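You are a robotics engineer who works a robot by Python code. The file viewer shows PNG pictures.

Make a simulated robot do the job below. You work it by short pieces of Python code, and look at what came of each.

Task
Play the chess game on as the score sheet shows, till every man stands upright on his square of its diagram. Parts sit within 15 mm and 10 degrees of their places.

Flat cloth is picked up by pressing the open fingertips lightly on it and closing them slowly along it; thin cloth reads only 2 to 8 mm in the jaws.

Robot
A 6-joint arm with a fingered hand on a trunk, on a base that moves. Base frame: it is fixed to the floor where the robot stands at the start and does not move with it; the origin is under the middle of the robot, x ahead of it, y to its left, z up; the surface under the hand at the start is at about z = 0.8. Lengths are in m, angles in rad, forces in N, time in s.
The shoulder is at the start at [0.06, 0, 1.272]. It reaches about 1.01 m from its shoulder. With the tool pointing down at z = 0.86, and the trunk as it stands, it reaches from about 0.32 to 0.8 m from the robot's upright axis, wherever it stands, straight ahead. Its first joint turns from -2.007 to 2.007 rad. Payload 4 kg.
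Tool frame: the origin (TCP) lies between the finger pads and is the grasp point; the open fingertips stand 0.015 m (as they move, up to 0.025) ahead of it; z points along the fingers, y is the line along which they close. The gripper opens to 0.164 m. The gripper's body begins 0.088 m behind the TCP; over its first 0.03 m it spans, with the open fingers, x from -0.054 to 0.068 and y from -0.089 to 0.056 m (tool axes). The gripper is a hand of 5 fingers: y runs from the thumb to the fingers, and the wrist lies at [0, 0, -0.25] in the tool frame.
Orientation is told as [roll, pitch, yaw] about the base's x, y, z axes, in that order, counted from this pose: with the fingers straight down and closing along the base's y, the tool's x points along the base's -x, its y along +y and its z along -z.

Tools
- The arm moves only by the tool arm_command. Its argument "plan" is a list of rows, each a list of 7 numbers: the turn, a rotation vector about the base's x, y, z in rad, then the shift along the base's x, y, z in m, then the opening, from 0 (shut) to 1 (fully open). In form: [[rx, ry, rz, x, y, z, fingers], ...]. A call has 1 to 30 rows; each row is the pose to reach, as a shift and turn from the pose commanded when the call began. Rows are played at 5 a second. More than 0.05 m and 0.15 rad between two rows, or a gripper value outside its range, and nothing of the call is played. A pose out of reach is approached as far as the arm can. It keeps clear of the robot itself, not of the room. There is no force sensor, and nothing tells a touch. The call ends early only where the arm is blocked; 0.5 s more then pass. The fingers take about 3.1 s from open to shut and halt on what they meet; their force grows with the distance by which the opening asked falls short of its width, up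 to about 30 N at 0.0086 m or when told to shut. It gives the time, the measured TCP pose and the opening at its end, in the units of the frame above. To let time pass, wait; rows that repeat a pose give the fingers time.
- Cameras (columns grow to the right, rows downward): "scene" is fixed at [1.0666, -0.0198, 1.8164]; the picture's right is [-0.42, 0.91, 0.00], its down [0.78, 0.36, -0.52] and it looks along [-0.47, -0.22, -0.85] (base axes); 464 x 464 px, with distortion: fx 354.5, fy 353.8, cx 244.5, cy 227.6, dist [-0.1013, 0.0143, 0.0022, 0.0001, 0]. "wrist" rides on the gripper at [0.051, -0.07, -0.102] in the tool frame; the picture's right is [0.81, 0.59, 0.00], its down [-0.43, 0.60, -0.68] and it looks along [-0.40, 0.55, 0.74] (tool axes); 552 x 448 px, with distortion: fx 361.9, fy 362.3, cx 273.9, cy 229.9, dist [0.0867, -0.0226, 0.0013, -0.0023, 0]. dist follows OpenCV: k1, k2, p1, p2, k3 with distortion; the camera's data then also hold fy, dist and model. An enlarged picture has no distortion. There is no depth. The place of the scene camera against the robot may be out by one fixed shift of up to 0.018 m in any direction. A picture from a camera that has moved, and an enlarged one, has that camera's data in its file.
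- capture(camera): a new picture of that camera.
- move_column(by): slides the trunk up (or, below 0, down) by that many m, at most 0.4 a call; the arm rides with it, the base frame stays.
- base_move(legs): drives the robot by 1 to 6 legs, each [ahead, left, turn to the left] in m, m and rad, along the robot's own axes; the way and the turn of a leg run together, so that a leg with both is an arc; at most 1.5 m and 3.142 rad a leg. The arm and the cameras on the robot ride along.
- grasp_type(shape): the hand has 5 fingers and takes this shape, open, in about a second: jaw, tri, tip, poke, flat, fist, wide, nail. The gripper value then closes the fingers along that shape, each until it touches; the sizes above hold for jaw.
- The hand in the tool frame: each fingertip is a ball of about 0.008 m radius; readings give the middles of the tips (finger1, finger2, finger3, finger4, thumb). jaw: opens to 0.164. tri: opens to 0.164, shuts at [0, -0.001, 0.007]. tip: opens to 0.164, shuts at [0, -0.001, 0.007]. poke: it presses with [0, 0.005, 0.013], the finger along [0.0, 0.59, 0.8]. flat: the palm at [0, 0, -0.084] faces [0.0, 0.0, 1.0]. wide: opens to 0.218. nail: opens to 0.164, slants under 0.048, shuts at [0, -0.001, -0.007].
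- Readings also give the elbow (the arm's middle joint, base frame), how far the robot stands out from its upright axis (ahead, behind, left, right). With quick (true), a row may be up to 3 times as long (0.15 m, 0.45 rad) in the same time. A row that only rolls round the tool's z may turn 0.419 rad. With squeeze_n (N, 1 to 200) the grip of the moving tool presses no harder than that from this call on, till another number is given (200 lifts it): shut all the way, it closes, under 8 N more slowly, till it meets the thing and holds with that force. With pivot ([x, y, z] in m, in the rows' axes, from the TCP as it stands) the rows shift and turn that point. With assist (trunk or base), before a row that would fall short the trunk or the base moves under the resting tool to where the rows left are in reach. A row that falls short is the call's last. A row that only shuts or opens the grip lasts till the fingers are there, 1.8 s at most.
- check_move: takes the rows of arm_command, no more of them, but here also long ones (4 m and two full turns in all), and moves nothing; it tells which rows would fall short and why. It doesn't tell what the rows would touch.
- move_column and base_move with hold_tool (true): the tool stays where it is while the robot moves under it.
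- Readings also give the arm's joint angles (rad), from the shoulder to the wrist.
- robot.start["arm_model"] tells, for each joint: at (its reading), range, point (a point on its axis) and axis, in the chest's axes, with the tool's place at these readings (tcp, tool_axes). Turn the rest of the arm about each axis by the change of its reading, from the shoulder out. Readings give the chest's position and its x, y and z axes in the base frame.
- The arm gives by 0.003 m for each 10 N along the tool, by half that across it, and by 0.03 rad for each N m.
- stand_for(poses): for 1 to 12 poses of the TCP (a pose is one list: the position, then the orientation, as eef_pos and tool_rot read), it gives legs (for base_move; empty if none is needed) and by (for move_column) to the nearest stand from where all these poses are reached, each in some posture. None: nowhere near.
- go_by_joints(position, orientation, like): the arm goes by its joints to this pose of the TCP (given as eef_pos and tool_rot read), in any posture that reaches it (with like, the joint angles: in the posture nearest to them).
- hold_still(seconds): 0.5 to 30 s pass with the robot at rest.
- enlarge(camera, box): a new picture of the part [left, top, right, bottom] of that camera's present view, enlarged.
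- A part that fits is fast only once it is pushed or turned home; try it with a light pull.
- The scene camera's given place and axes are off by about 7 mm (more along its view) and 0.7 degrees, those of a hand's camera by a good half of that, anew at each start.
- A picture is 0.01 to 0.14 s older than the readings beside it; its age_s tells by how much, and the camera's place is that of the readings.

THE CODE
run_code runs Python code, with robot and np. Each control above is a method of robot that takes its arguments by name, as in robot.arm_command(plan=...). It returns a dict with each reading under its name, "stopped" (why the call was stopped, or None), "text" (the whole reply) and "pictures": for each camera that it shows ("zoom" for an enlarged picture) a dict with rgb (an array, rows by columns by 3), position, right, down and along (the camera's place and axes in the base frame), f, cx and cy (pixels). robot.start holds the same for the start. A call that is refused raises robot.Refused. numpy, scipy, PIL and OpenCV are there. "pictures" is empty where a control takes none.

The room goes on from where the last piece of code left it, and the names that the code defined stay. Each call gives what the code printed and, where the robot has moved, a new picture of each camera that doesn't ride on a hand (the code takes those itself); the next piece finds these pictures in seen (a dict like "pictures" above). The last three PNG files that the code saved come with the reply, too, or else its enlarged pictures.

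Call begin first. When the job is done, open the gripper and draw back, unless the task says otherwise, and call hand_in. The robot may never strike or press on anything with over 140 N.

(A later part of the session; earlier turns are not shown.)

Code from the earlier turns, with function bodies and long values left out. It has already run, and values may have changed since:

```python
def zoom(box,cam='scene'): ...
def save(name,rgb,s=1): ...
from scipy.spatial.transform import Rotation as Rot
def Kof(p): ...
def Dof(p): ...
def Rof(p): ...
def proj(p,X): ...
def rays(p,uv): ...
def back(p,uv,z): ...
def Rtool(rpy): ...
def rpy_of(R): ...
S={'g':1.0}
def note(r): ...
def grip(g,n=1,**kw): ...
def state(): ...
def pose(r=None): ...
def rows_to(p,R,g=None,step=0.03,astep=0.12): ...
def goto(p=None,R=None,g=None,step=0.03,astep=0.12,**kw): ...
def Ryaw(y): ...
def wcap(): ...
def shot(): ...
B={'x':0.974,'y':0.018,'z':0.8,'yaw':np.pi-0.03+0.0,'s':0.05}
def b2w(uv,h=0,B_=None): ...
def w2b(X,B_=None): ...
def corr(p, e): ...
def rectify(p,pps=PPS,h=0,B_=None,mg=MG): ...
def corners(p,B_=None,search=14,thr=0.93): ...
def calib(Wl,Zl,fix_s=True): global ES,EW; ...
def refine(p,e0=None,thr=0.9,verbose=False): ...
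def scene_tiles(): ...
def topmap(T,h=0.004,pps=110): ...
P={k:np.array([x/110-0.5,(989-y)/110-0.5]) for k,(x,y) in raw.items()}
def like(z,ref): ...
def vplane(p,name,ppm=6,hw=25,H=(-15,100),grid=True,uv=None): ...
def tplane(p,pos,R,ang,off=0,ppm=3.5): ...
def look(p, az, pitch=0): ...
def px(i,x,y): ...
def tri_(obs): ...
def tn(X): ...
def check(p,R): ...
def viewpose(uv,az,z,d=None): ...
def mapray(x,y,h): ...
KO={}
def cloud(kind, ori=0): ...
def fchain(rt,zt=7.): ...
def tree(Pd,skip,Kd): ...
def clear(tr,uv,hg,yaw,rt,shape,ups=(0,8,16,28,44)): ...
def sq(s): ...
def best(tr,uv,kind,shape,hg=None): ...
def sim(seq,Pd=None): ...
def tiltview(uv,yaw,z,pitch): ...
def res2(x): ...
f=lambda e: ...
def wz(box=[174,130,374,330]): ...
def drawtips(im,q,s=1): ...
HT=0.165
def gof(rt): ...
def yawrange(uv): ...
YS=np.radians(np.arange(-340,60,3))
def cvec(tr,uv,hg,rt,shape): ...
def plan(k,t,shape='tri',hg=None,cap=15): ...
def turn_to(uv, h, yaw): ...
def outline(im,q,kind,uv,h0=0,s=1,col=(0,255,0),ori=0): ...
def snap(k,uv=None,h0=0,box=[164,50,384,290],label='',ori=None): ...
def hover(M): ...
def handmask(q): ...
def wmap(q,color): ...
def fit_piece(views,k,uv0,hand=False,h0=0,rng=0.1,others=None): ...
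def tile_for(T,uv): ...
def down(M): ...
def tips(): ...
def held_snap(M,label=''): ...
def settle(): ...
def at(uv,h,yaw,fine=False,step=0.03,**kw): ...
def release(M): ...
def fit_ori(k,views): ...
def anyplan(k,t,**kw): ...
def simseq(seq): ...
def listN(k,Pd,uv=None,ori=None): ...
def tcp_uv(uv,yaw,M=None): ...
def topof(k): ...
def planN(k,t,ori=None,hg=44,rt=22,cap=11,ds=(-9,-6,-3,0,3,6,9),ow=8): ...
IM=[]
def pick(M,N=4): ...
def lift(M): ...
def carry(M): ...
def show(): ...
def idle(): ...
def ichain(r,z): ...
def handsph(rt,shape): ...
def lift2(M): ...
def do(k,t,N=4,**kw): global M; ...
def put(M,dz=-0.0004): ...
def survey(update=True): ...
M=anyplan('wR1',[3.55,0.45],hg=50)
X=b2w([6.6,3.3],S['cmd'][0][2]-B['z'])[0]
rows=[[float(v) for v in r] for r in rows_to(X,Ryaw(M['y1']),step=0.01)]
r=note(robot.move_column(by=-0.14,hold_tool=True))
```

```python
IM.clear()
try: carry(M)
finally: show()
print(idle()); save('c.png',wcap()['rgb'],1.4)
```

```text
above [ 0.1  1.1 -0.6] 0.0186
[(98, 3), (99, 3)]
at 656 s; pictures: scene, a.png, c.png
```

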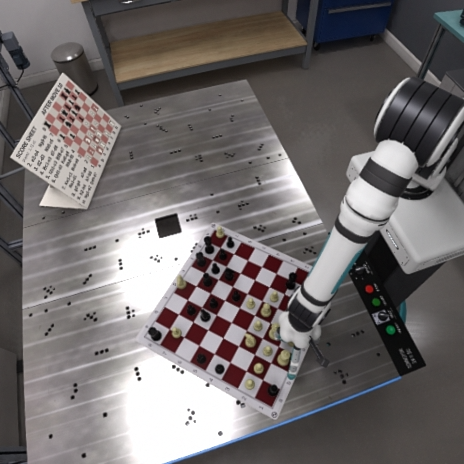

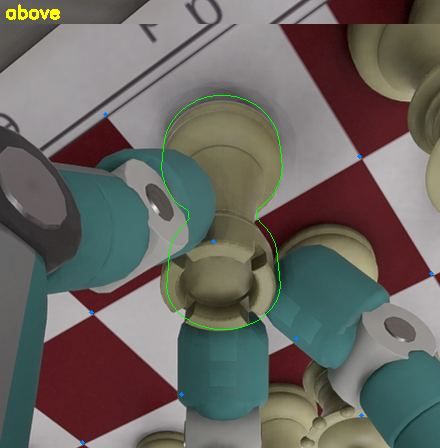

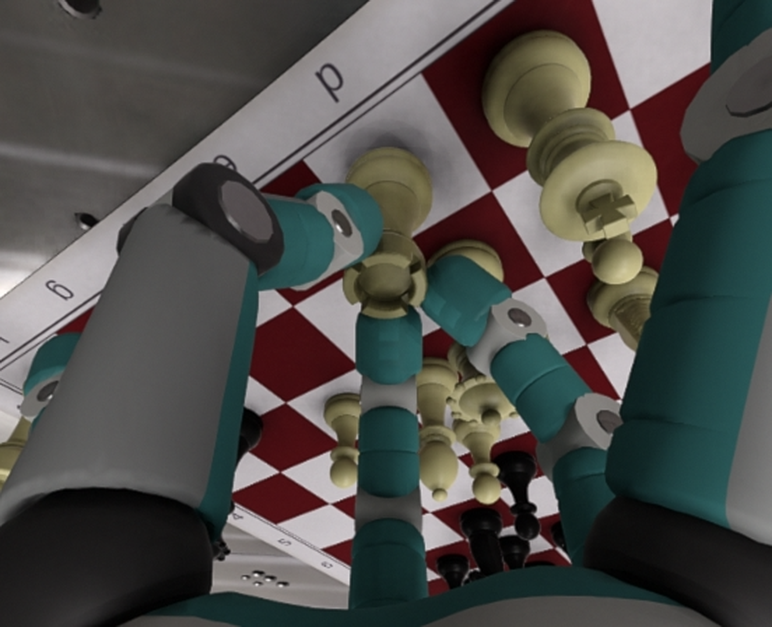

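```python
IM.clear(); M['rt']=24
try: put(M)
finally: show()
do('bB2','e6')
```

```text
set [-0.4  1.3 -0.7] 0.0194
 left at [ 1.3 -1.9] 0.7
bB2 e6 pick -187 21.7 wK place -178 8.8 bB1
 hover fit [ 0.4 -0.5] 0.74
 down [-0.1  0.2  0.5] [(22.8, 6.7), (23.0, 7.4), (23.3, 7.4)]
 shut 0.0113 [(13.5, 7.0), (14.8, 6.5), (13.8, 7.6)]
 idle [(107, -1), (106, -1)]
 lifted 0.0114
 above [-1.2 -0.9  1. ] 0.0114
 set [-0.1 -0.5 -1.3] 0.0114
 left at [2.3 0.2] 0.79
at 688 s; pictures: scene, a.png
```

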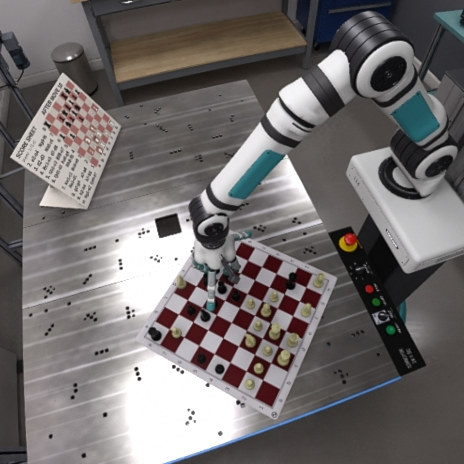

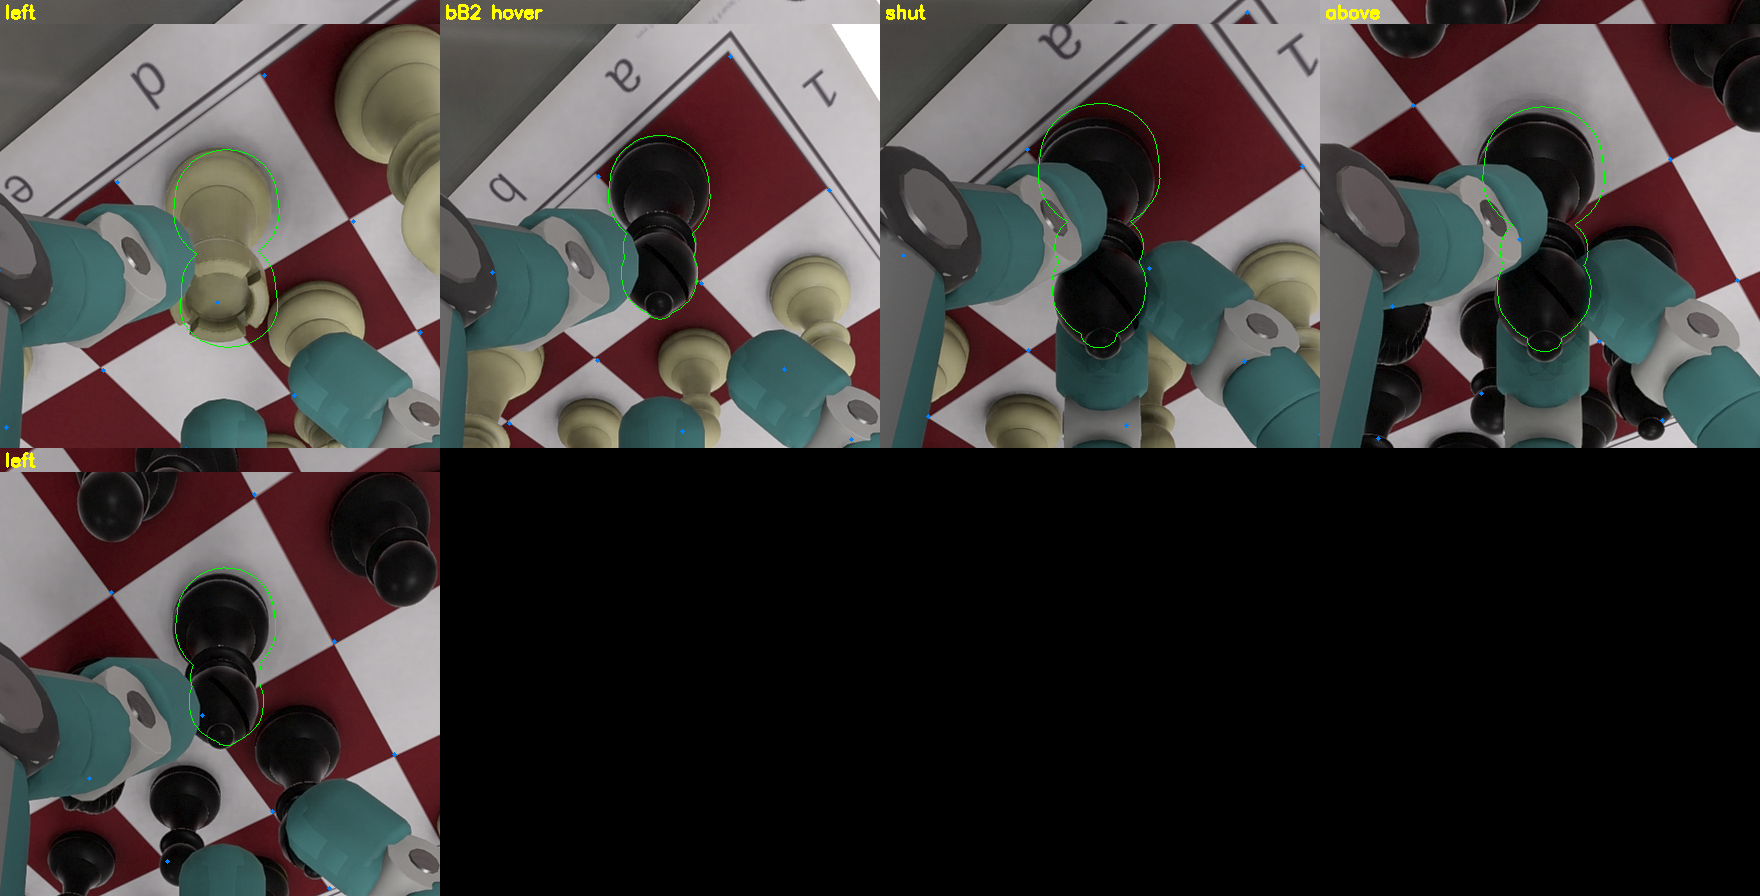

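```python
IM.clear(); do('wP3','g4'); do('bP2','a6')
```

```text
wP3 g4 pick -289 15.4 bRa8 place -280 15.3 wPf3
 hover fit [ 1.3 -0.3] 0.8
 down [0.2 0.5 0.4] [(20.7, 6.8), (20.4, 7.3), (21.0, 6.7)]
 shut 0.0098 [(11.6, 6.3), (13.9, 7.5), (13.5, 6.9)]
 idle [(109, -3), (105, 0)]
 lifted 0.0098
 above [-0.8  0.1 -0.5] 0.0098
 set [ 0.9 -0.2 -1.1] 0.0098
 left at [-1.1  0.2] 0.79
bP2 a6 pick -229 27.2 bP1 place -226 34.0 bRa8
 hover fit [0.9 1.1] 0.8
 down [0.4 0.2 1.3] [(20.7, 6.4), (20.8, 7.3), (21.4, 7.5)]
 shut 0.0078 [(11.5, 7.0), (13.9, 6.5), (11.6, 7.4)]
 idle [(107, -1), (103, 1)]
 lifted 0.008
 above [ 0.2 -0.4 -1.1] 0.0072
 set [ 0.9 -1.5  0. ] 0.0071
 left at [0.9 0.5] 0.73
at 739 s; pictures: scene, a.png
```

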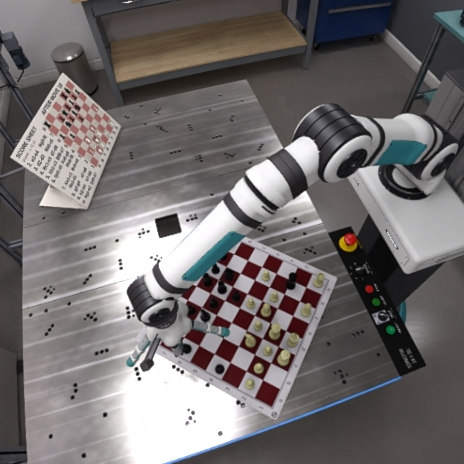

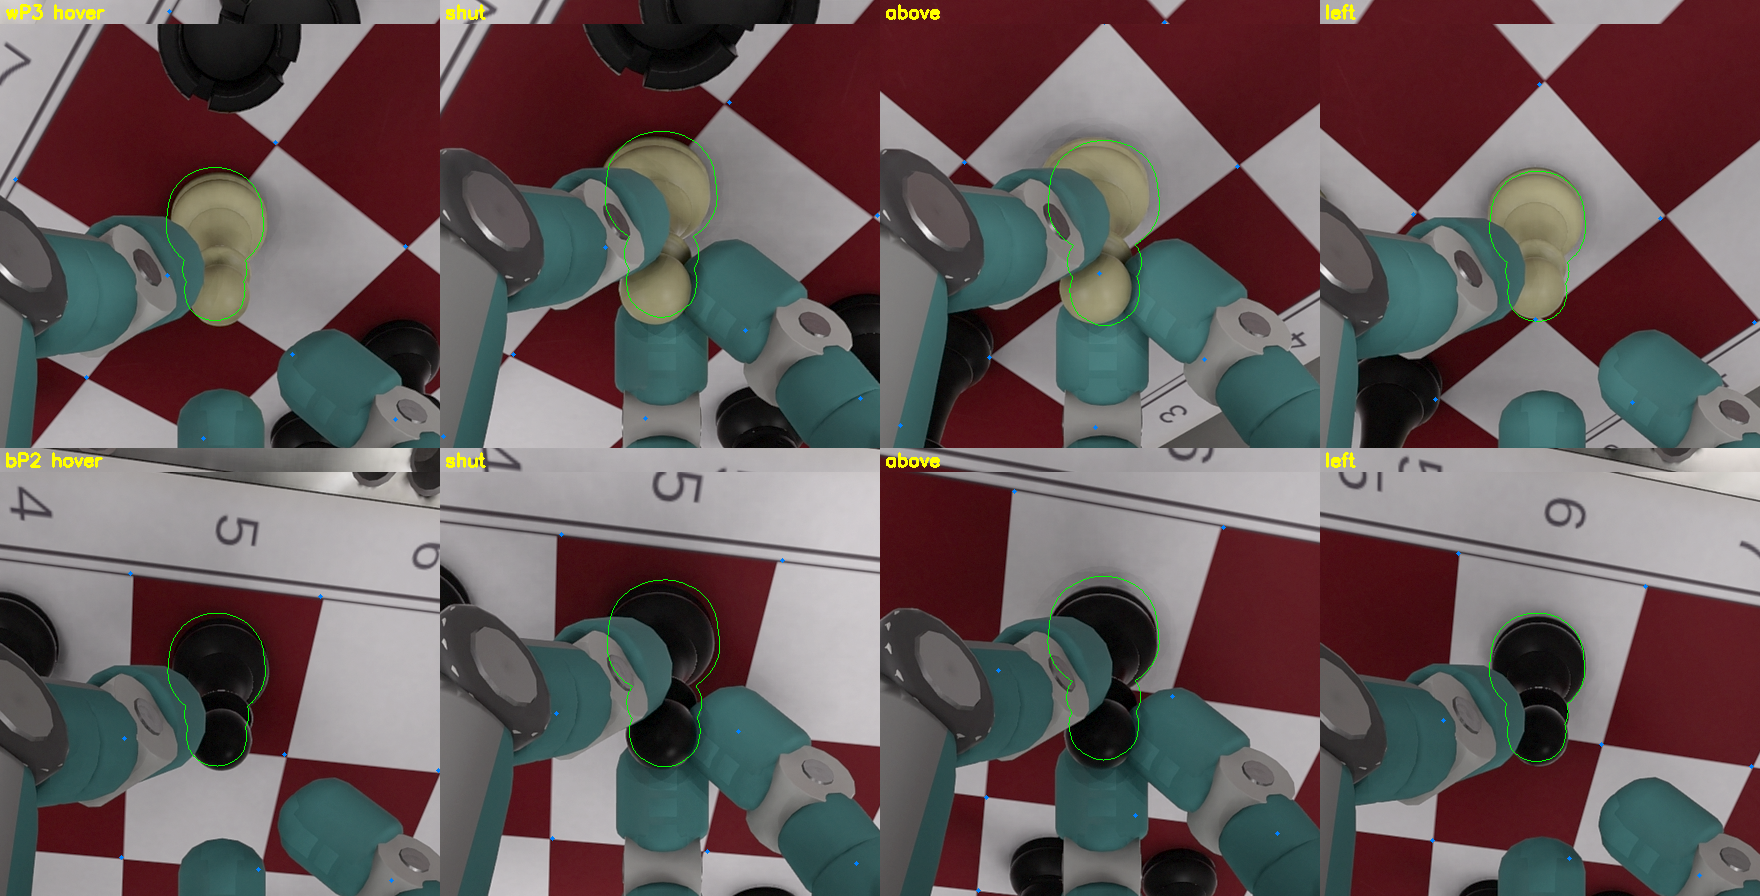

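```python
def checkpath(pts):
    p0,Rc=S['cmd']; rows=[[float(v) for v in list(Rot.from_matrix(Ryaw(y)@Rc.T).as_rotvec())+list(b2w(uv,h)[0]-p0)+[S['g']]] for uv,h,y in pts]
    return robot.check_move(plan=rows)['text'].split('\n')[0]
M=anyplan('wP2','h4')
tx=checkpath([(P['wP2'],0.165,M['y1']),(P['wP2'],0.04,M['y1']),(P['wP2'],0.155,M['y1']),(sq('h4'),0.155,M['y2']),(sq('h4'),0.10,M['y2']),(sq('h4'),0.04,M['y2']),(sq('h4'),0.10,M['y2']),(sq('h4'),0.17,M['y2'])]); print(tx)
if tx.startswith('every'):
    IM.clear(); do('wP2','h4'); do('bP1','b5')
```

```text
wP2 h4 pick -238 16.3 bK place -226 19.6 bQ
every row is in reach
wP2 h4 pick -238 16.3 bK place -226 19.6 bQ
 hover fit [0. 0.] 0.8
 down [-0.3 -0.1  0.3] [(21.6, 5.8), (20.2, 7.0), (21.4, 6.8)]
 shut 0.009 [(13.5, 6.8), (11.6, 6.8), (12.8, 7.0)]
 idle [(107, -2), (108, -3)]
 lifted 0.0088
 above [-0.4 -0.2  0.5] 0.0107
 set [ 0.5  0.3 -1.1] 0.0094
 left at [-1.2  0. ] 0.8
bP1 b5 pick -151 35.0 None place -157 20.1 bP3
 hover fit [-1.3  0.2] 0.74
 down [ 0.4 -0.4 -0.5] [(21.0, 7.7), (21.1, 7.8), (21.2, 6.9)]
 shut 0.0073 [(13.7, 7.0), (13.5, 7.2), (11.5, 7.3)]
 idle [(107, -1), (107, -2)]
 lifted 0.0066
 above [ 0.7  0.5 -0.7] 0.0081
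 set [0.9 1.4 0.5] 0.0082
 left at [ 0.2 -2.7] 0.78
at 792 s; pictures: scene, a.png
```

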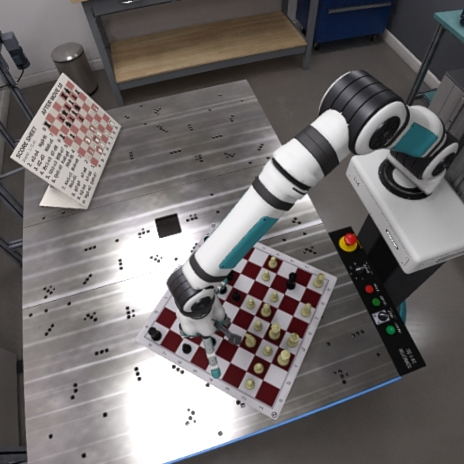

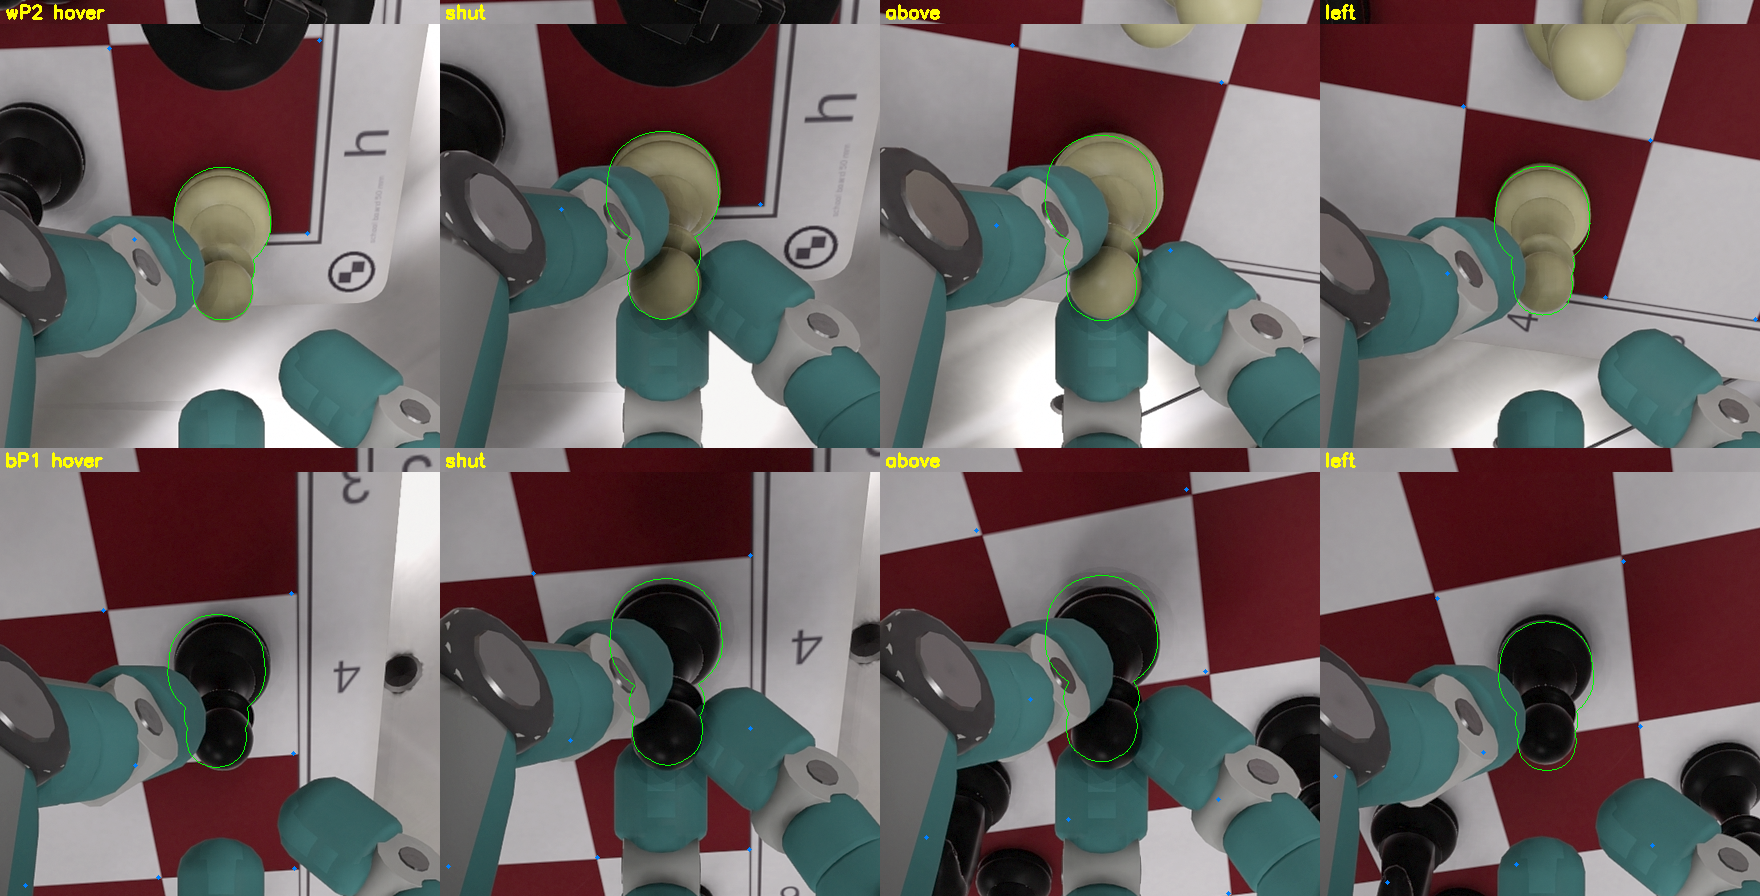

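```python
T=survey(); Pf=dict(P)
print(np.degrees(KO['wN1']),np.degrees(fit_ori('wN1',[tile_for(T,P['wN1'])])[0]))
tr=tree(P,'wN1',KO)
for uv in ([4.5,1.5],[4.56,1.47]):
    c=cvec(tr,uv,45,21,'tri'); print(uv,[(round(np.degrees(y)),round(v,1)) for y,v in zip(YS,c) if v>5])
listN('wN1',P); print(np.degrees(yawrange(P['wN1'])))
M=anyplan('wN1','e2',hg=45,rt=21)
```

```text
differences: []
209.0896633171004 197.52205586707962
[4.5, 1.5] [(-94, 5.4)]
[4.56, 1.47] [(-241, 5.8), (-238, 5.6), (-97, 6.4), (-94, 7.3), (-91, 5.2), (-25, 5.8)]
wN1 27 [(-18, 26.9, 'bB1'), (-12, 29.4, 'bB1'), (-6, 30.9, 'bRa8'), (0, 31.6, 'bRa8'), (6, 33.9, 'bR1'), (12, 29.4, 'bPc7'), (18, 19.9, 'bPc7')]
wN1 207 [(-18, -7.4, 'bR1'), (-12, -6.4, 'bR1'), (-6, 1.1, 'bPc7'), (0, -6.7, 'bPc7'), (6, -8.3, 'bPc7'), (12, -1.4, 'bPc7'), (18, -1.5, 'bN1')]
[-300.67636577   20.1799995 ]
wN1 e2 pick 18 d -9 30.7 bB1 place -94 5.4 wQ heading 88
at 797 s; pictures: scene, b.png
```

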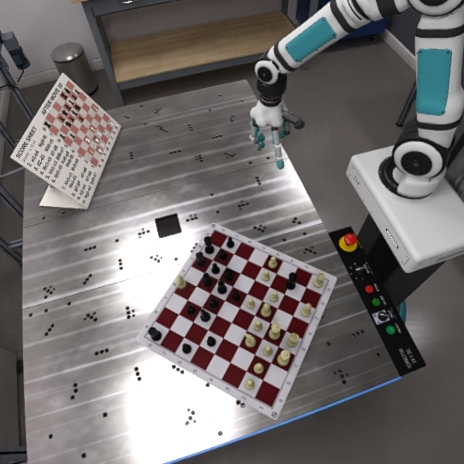

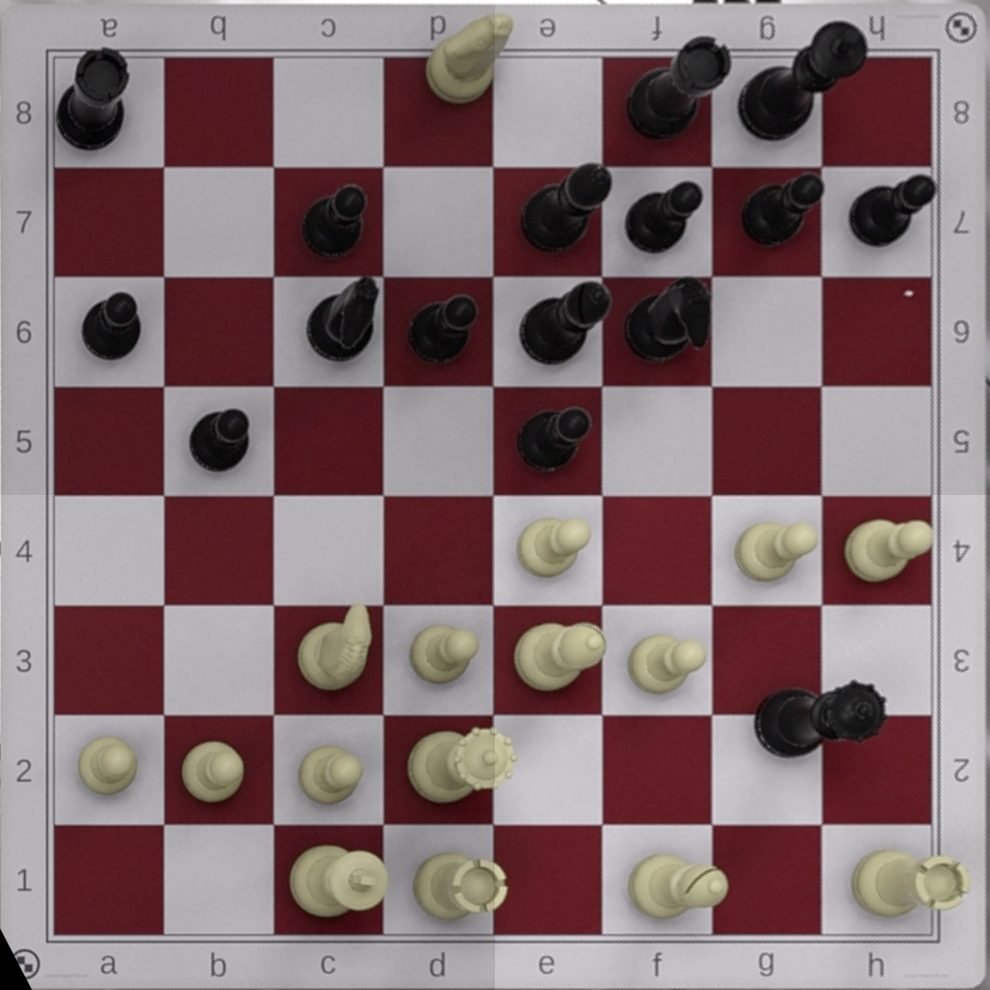

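```python
KO['wN1']=np.radians(203)
M=planN('wN1',[4.56,1.49],np.pi/2,hg=45,rt=21); M['go']=np.array([0,0.0005,0])
at([7,6],0.2,S['yaw']); at([6,6],HT,S['yaw'])
hover(M); settle(); IM.clear(); IM.append(snap('wN1',label='hover',box=[154,0,394,250])); z1=S['z']
at(P['wN1'],0.12,M['y1']); settle(); IM.append(snap('wN1',label='higher',box=[174,0,374,200])); z2=S['z']
for z in (z1,z2):
    w=wmap(z,'w')*~handmask(z); os_=np.arange(175,235,3); print(os_[np.argmax([(w*(outline(z['rgb'],z,'N',P['wN1'],col=None,ori=np.radians(o))>0)).sum() for o in os_])])
show(); print(S['r']['joint angles'])
```

```text
wN1 [4.56, 1.49] pick 18 d -3 30.6 bB1 place -94 7.7 wQ heading 88
229
199
[0.068, 0.913, 0.0, 1.422, 0.007, 0.805, -2.77]
at 811 s; pictures: scene, a.png
```

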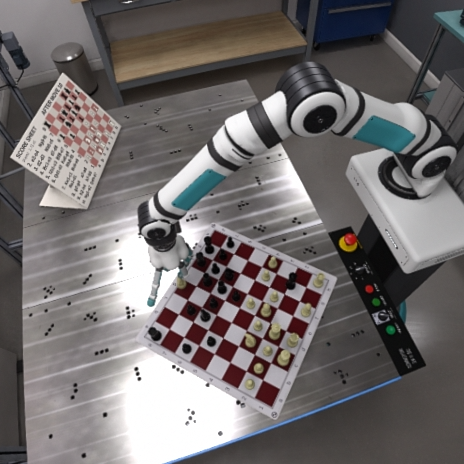

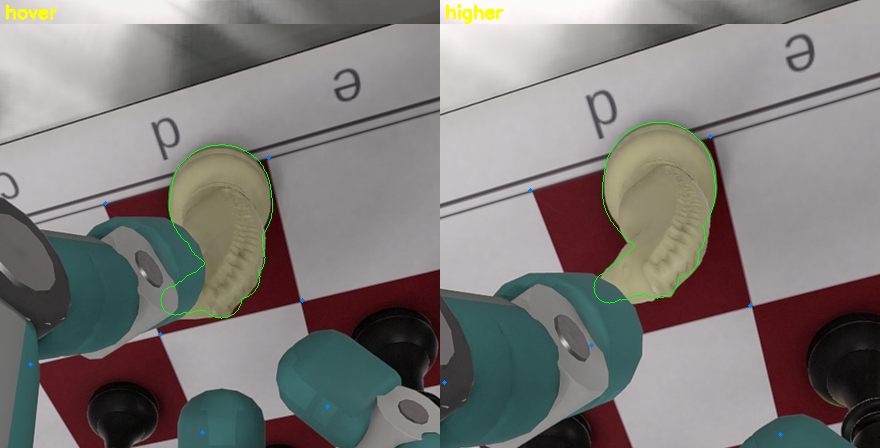

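```python
IM.clear()
try: pick(M,4); print(idle()); lift(M); carry(M)
finally: show()
save('c.png',wcap()['rgb'],1.4)
```

```text
hover fit [0.8 0.5] 0.8
 down [-1.  -0.   0.1] [(21.0, 5.9), (20.7, 6.2), (21.6, 6.4)]
 shut 0.0084 [(11.6, 7.0), (14.0, 6.7), (13.0, 7.3)]
[(107, -2), (107, -2)]
 lifted 0.0105
 above [ 1.5  0.6 -0.5] 0.0075
at 829 s; pictures: scene, a.png, c.png
```

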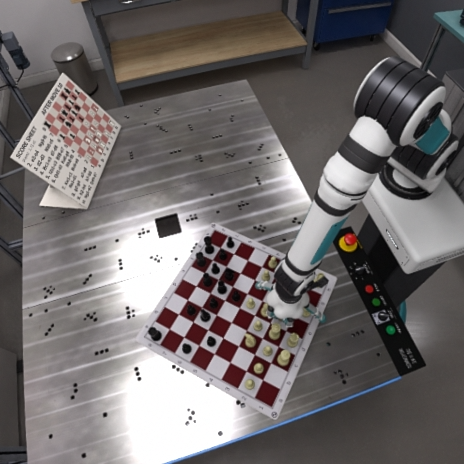

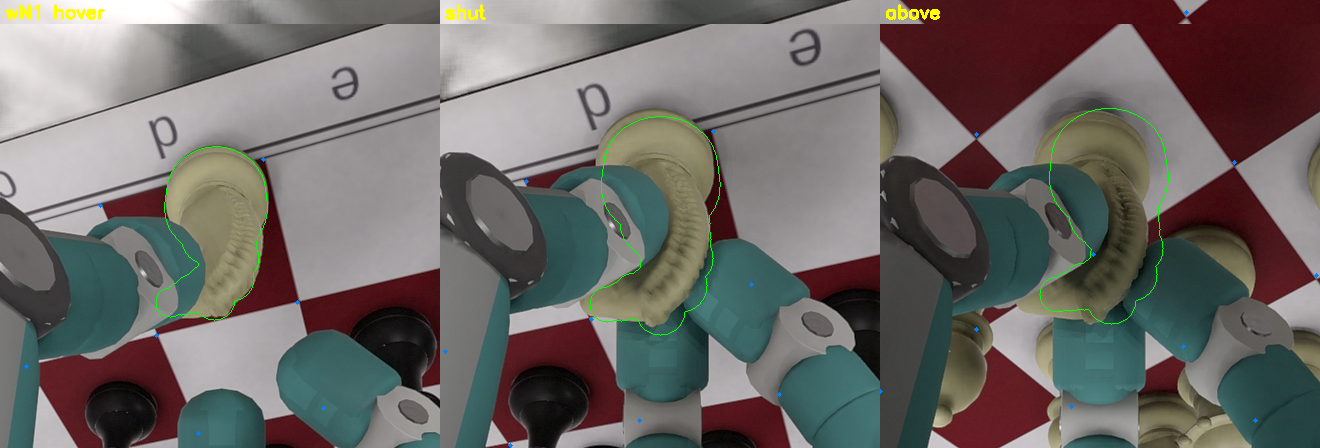

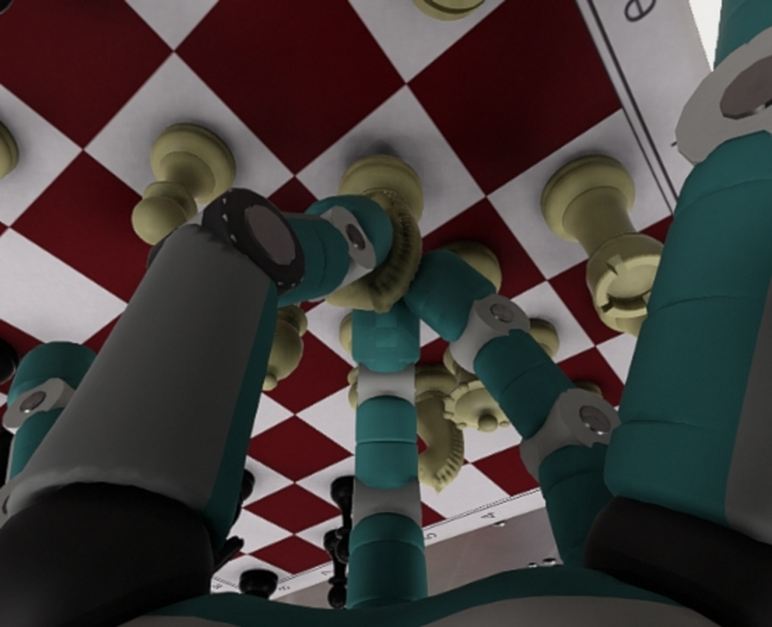

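```python
IM.clear()
try: put(M)
finally: show()
M=anyplan('bQ','d7')
tx=checkpath([(P['bQ'],0.165,M['y1']),(P['bQ'],0.1,M['y1']),(P['bQ'],0.063,M['y1']),(P['bQ'],0.1,M['y1']),(P['bQ'],0.18,M['y1']),(sq('d7'),0.18,M['y2']),(sq('d7'),0.06,M['y2'])]); print(tx)
```

```text
set [ 0.   0.2 -0.2] 0.0075
 left at [2.3 3. ] 0.65
bQ d7 pick -256 29.8 wP3 place -274 13.6 bPc7
every row is in reach
at 836 s; pictures: scene, a.png
```

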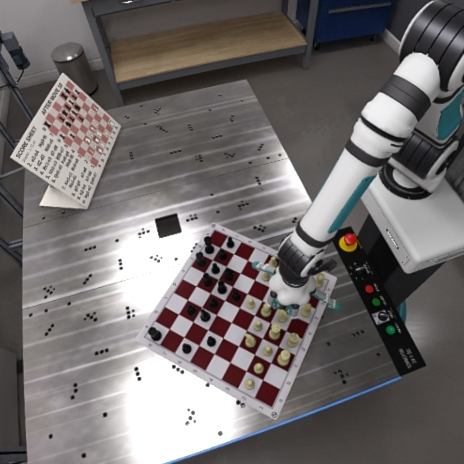

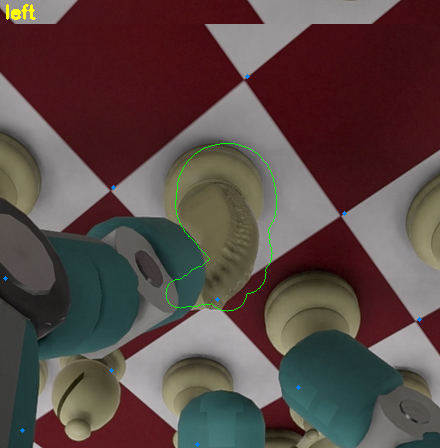

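```python
IM.clear(); do('bQ','d7',N=5)
T=survey(update=False)
goal={'wP1':'e4','bN2':'f6','wP4':'d3','bN1':'c6','wB1':'e3','bP3':'d6','wN2':'c3','bB1':'e7','wQ':'d2','bK':'g8','bR1':'f8','wK':'c1','wR1':'d1','bB2':'e6','wP3':'g4','bP2':'a6','wP2':'h4','bP1':'b5','wN1':'e2','bQ':'d7'}
for k in P:
    if k not in goal: goal[k]=k[2:]
for k,t in goal.items():
    u,s_=fit_piece([tile_for(T,P[k])],k,P[k],others=P); print(k,t,round(float(np.linalg.norm(u-sq(t))*50),1),round(s_,2),end='; ')
```

```text
bQ d7 pick -256 29.8 wP3 place -274 13.6 bPc7
 hover fit [-1.   0.2] 0.76
 down [ 0.6  1.5 -1.9] [(26.4, 6.7), (25.4, 6.0), (26.4, 5.9)]
 shut 0.0105 [(15.1, 7.7), (15.3, 7.2), (13.2, 7.6)]
 idle [(100, 2), (100, 2)]
 lifted 0.0105
 above [-0.5 -0.8 -0.1] 0.0108
 set [-0.   1.9  0.3] 0.0105
 left at [ 2.5 -1.3] 0.81
differences: []
wP1 e4 1.5 0.84; bN2 f6 0.7 0.89; wP4 d3 2.7 0.85; bN1 c6 4.8 0.87; wB1 e3 1.2 0.99; bP3 d6 1.5 0.87; wN2 c3 1.2 1.0; bB1 e7 1.5 0.78; wQ d2 1.3 0.99; bK g8 3.2 0.77; bR1 f8 2.2 0.83; wK c1 2.3 1.0; wR1 d1 5.2 0.97; bB2 e6 1.9 0.79; wP3 g4 1.8 0.83; bP2 a6 0.6 0.84; wP2 h4 2.0 1.0; bP1 b5 1.2 0.83; wN1 e2 6.6 0.94; bQ d7 3.1 0.83; bRa8 a8 9.6 0.87; bPc7 c7 4.0 0.84; bPf7 f7 2.8 0.79; bPg7 g7 2.2 0.78; bPh7 h7 1.7 0.76; bPe5 e5 1.0 0.79; wPf3 f3 2.1 0.84; wPa2 a2 2.1 0.87; wPb2 b2 4.2 1.0; wPc2 c2 2.5 0.87; wBf1 f1 3.7 0.87; wRh1 h1 4.1 0.9;
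at 870 s; pictures: scene, a.png, b.png
```

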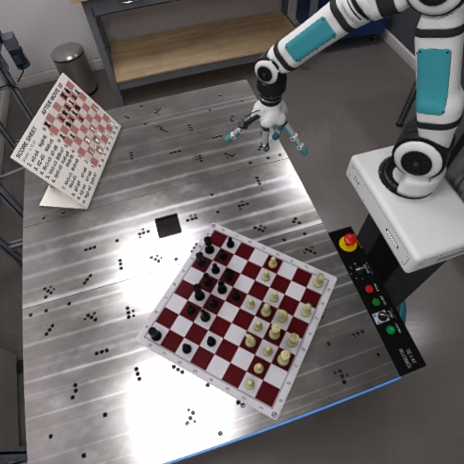

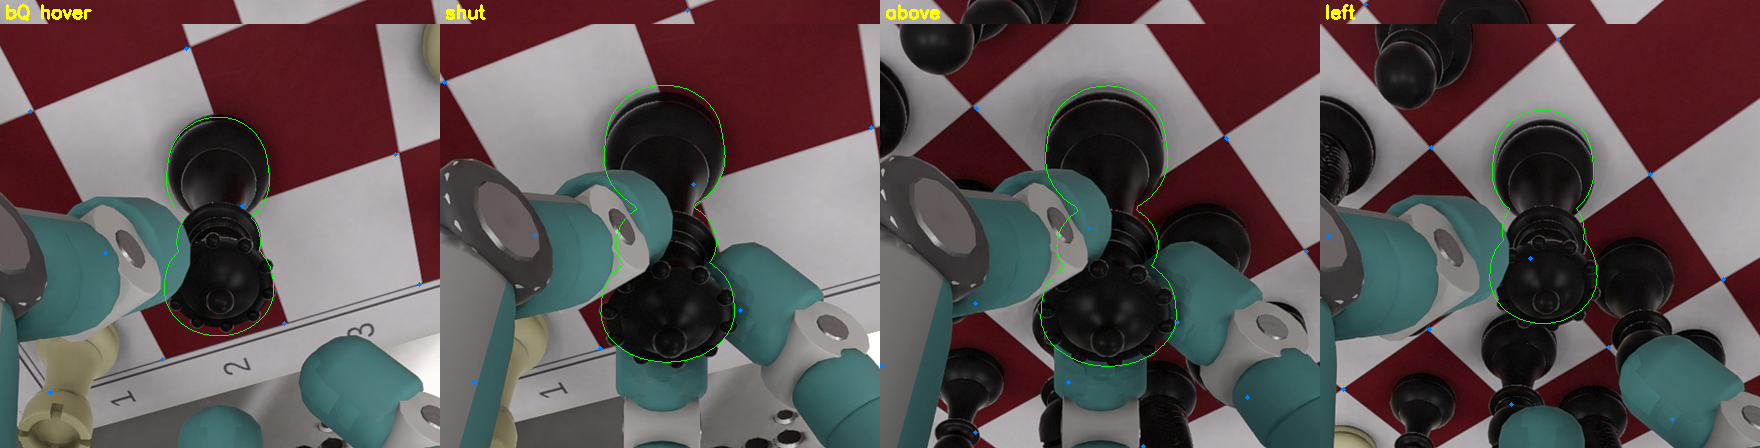

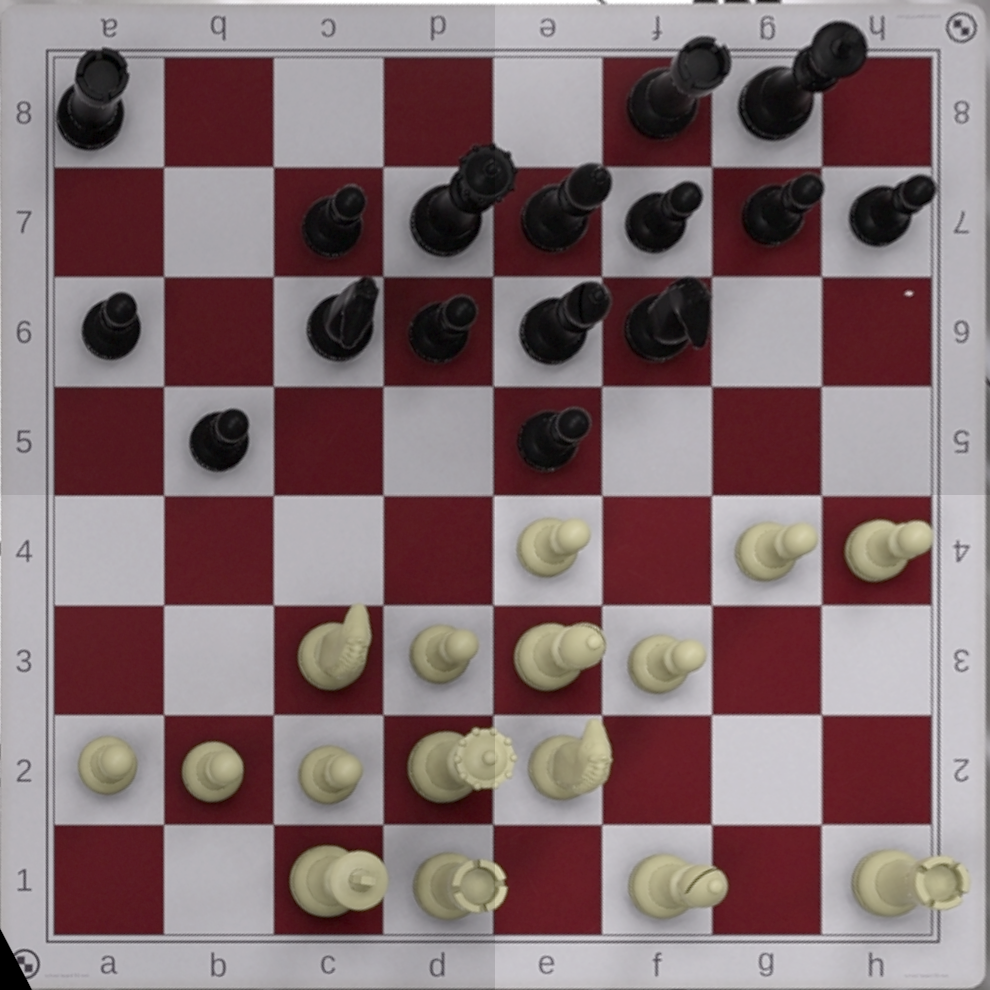

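```python
at([12.5,6.5],0.30,S['yaw'])
note(robot.grasp_type(shape='jaw')); grip(1.0,2,squeeze_n=200)
r=note(robot.base_move(legs=[[-0.12,0,0]])); r=note(robot.hold_still(seconds=2)); print(r['eef_pos'],r['grip_width'],r['robot x, y, heading'])
za=zoom([130,215,345,430]); zp=zoom([320,215,440,380]); save('a.png',np.hstack([za['rgb'],zp['rgb']]),1.6)
```

```text
[0.2569, -0.2018, 1.1028] 0.1635 [0.2563, 0.2415, -0.812]
at 876 s; pictures: scene, a.png
```

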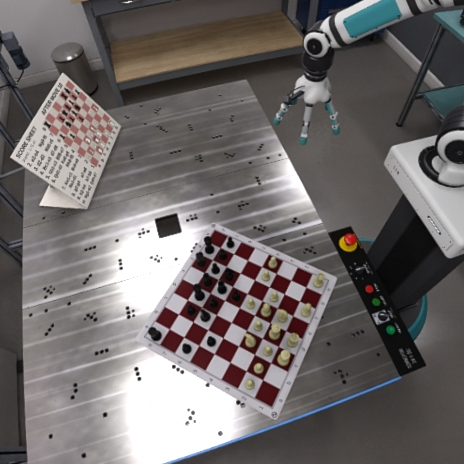

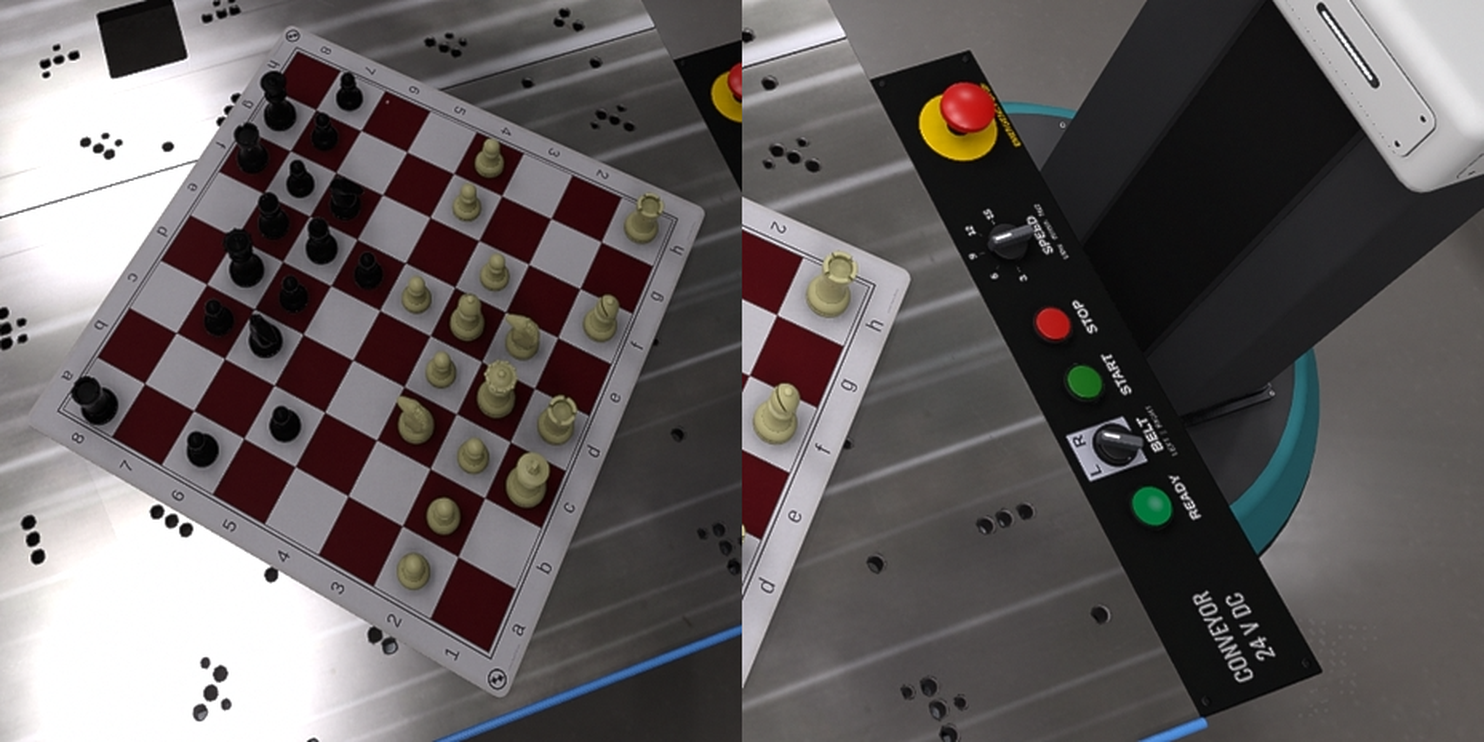

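Request:
hand_in()

```text
Handed in.
```

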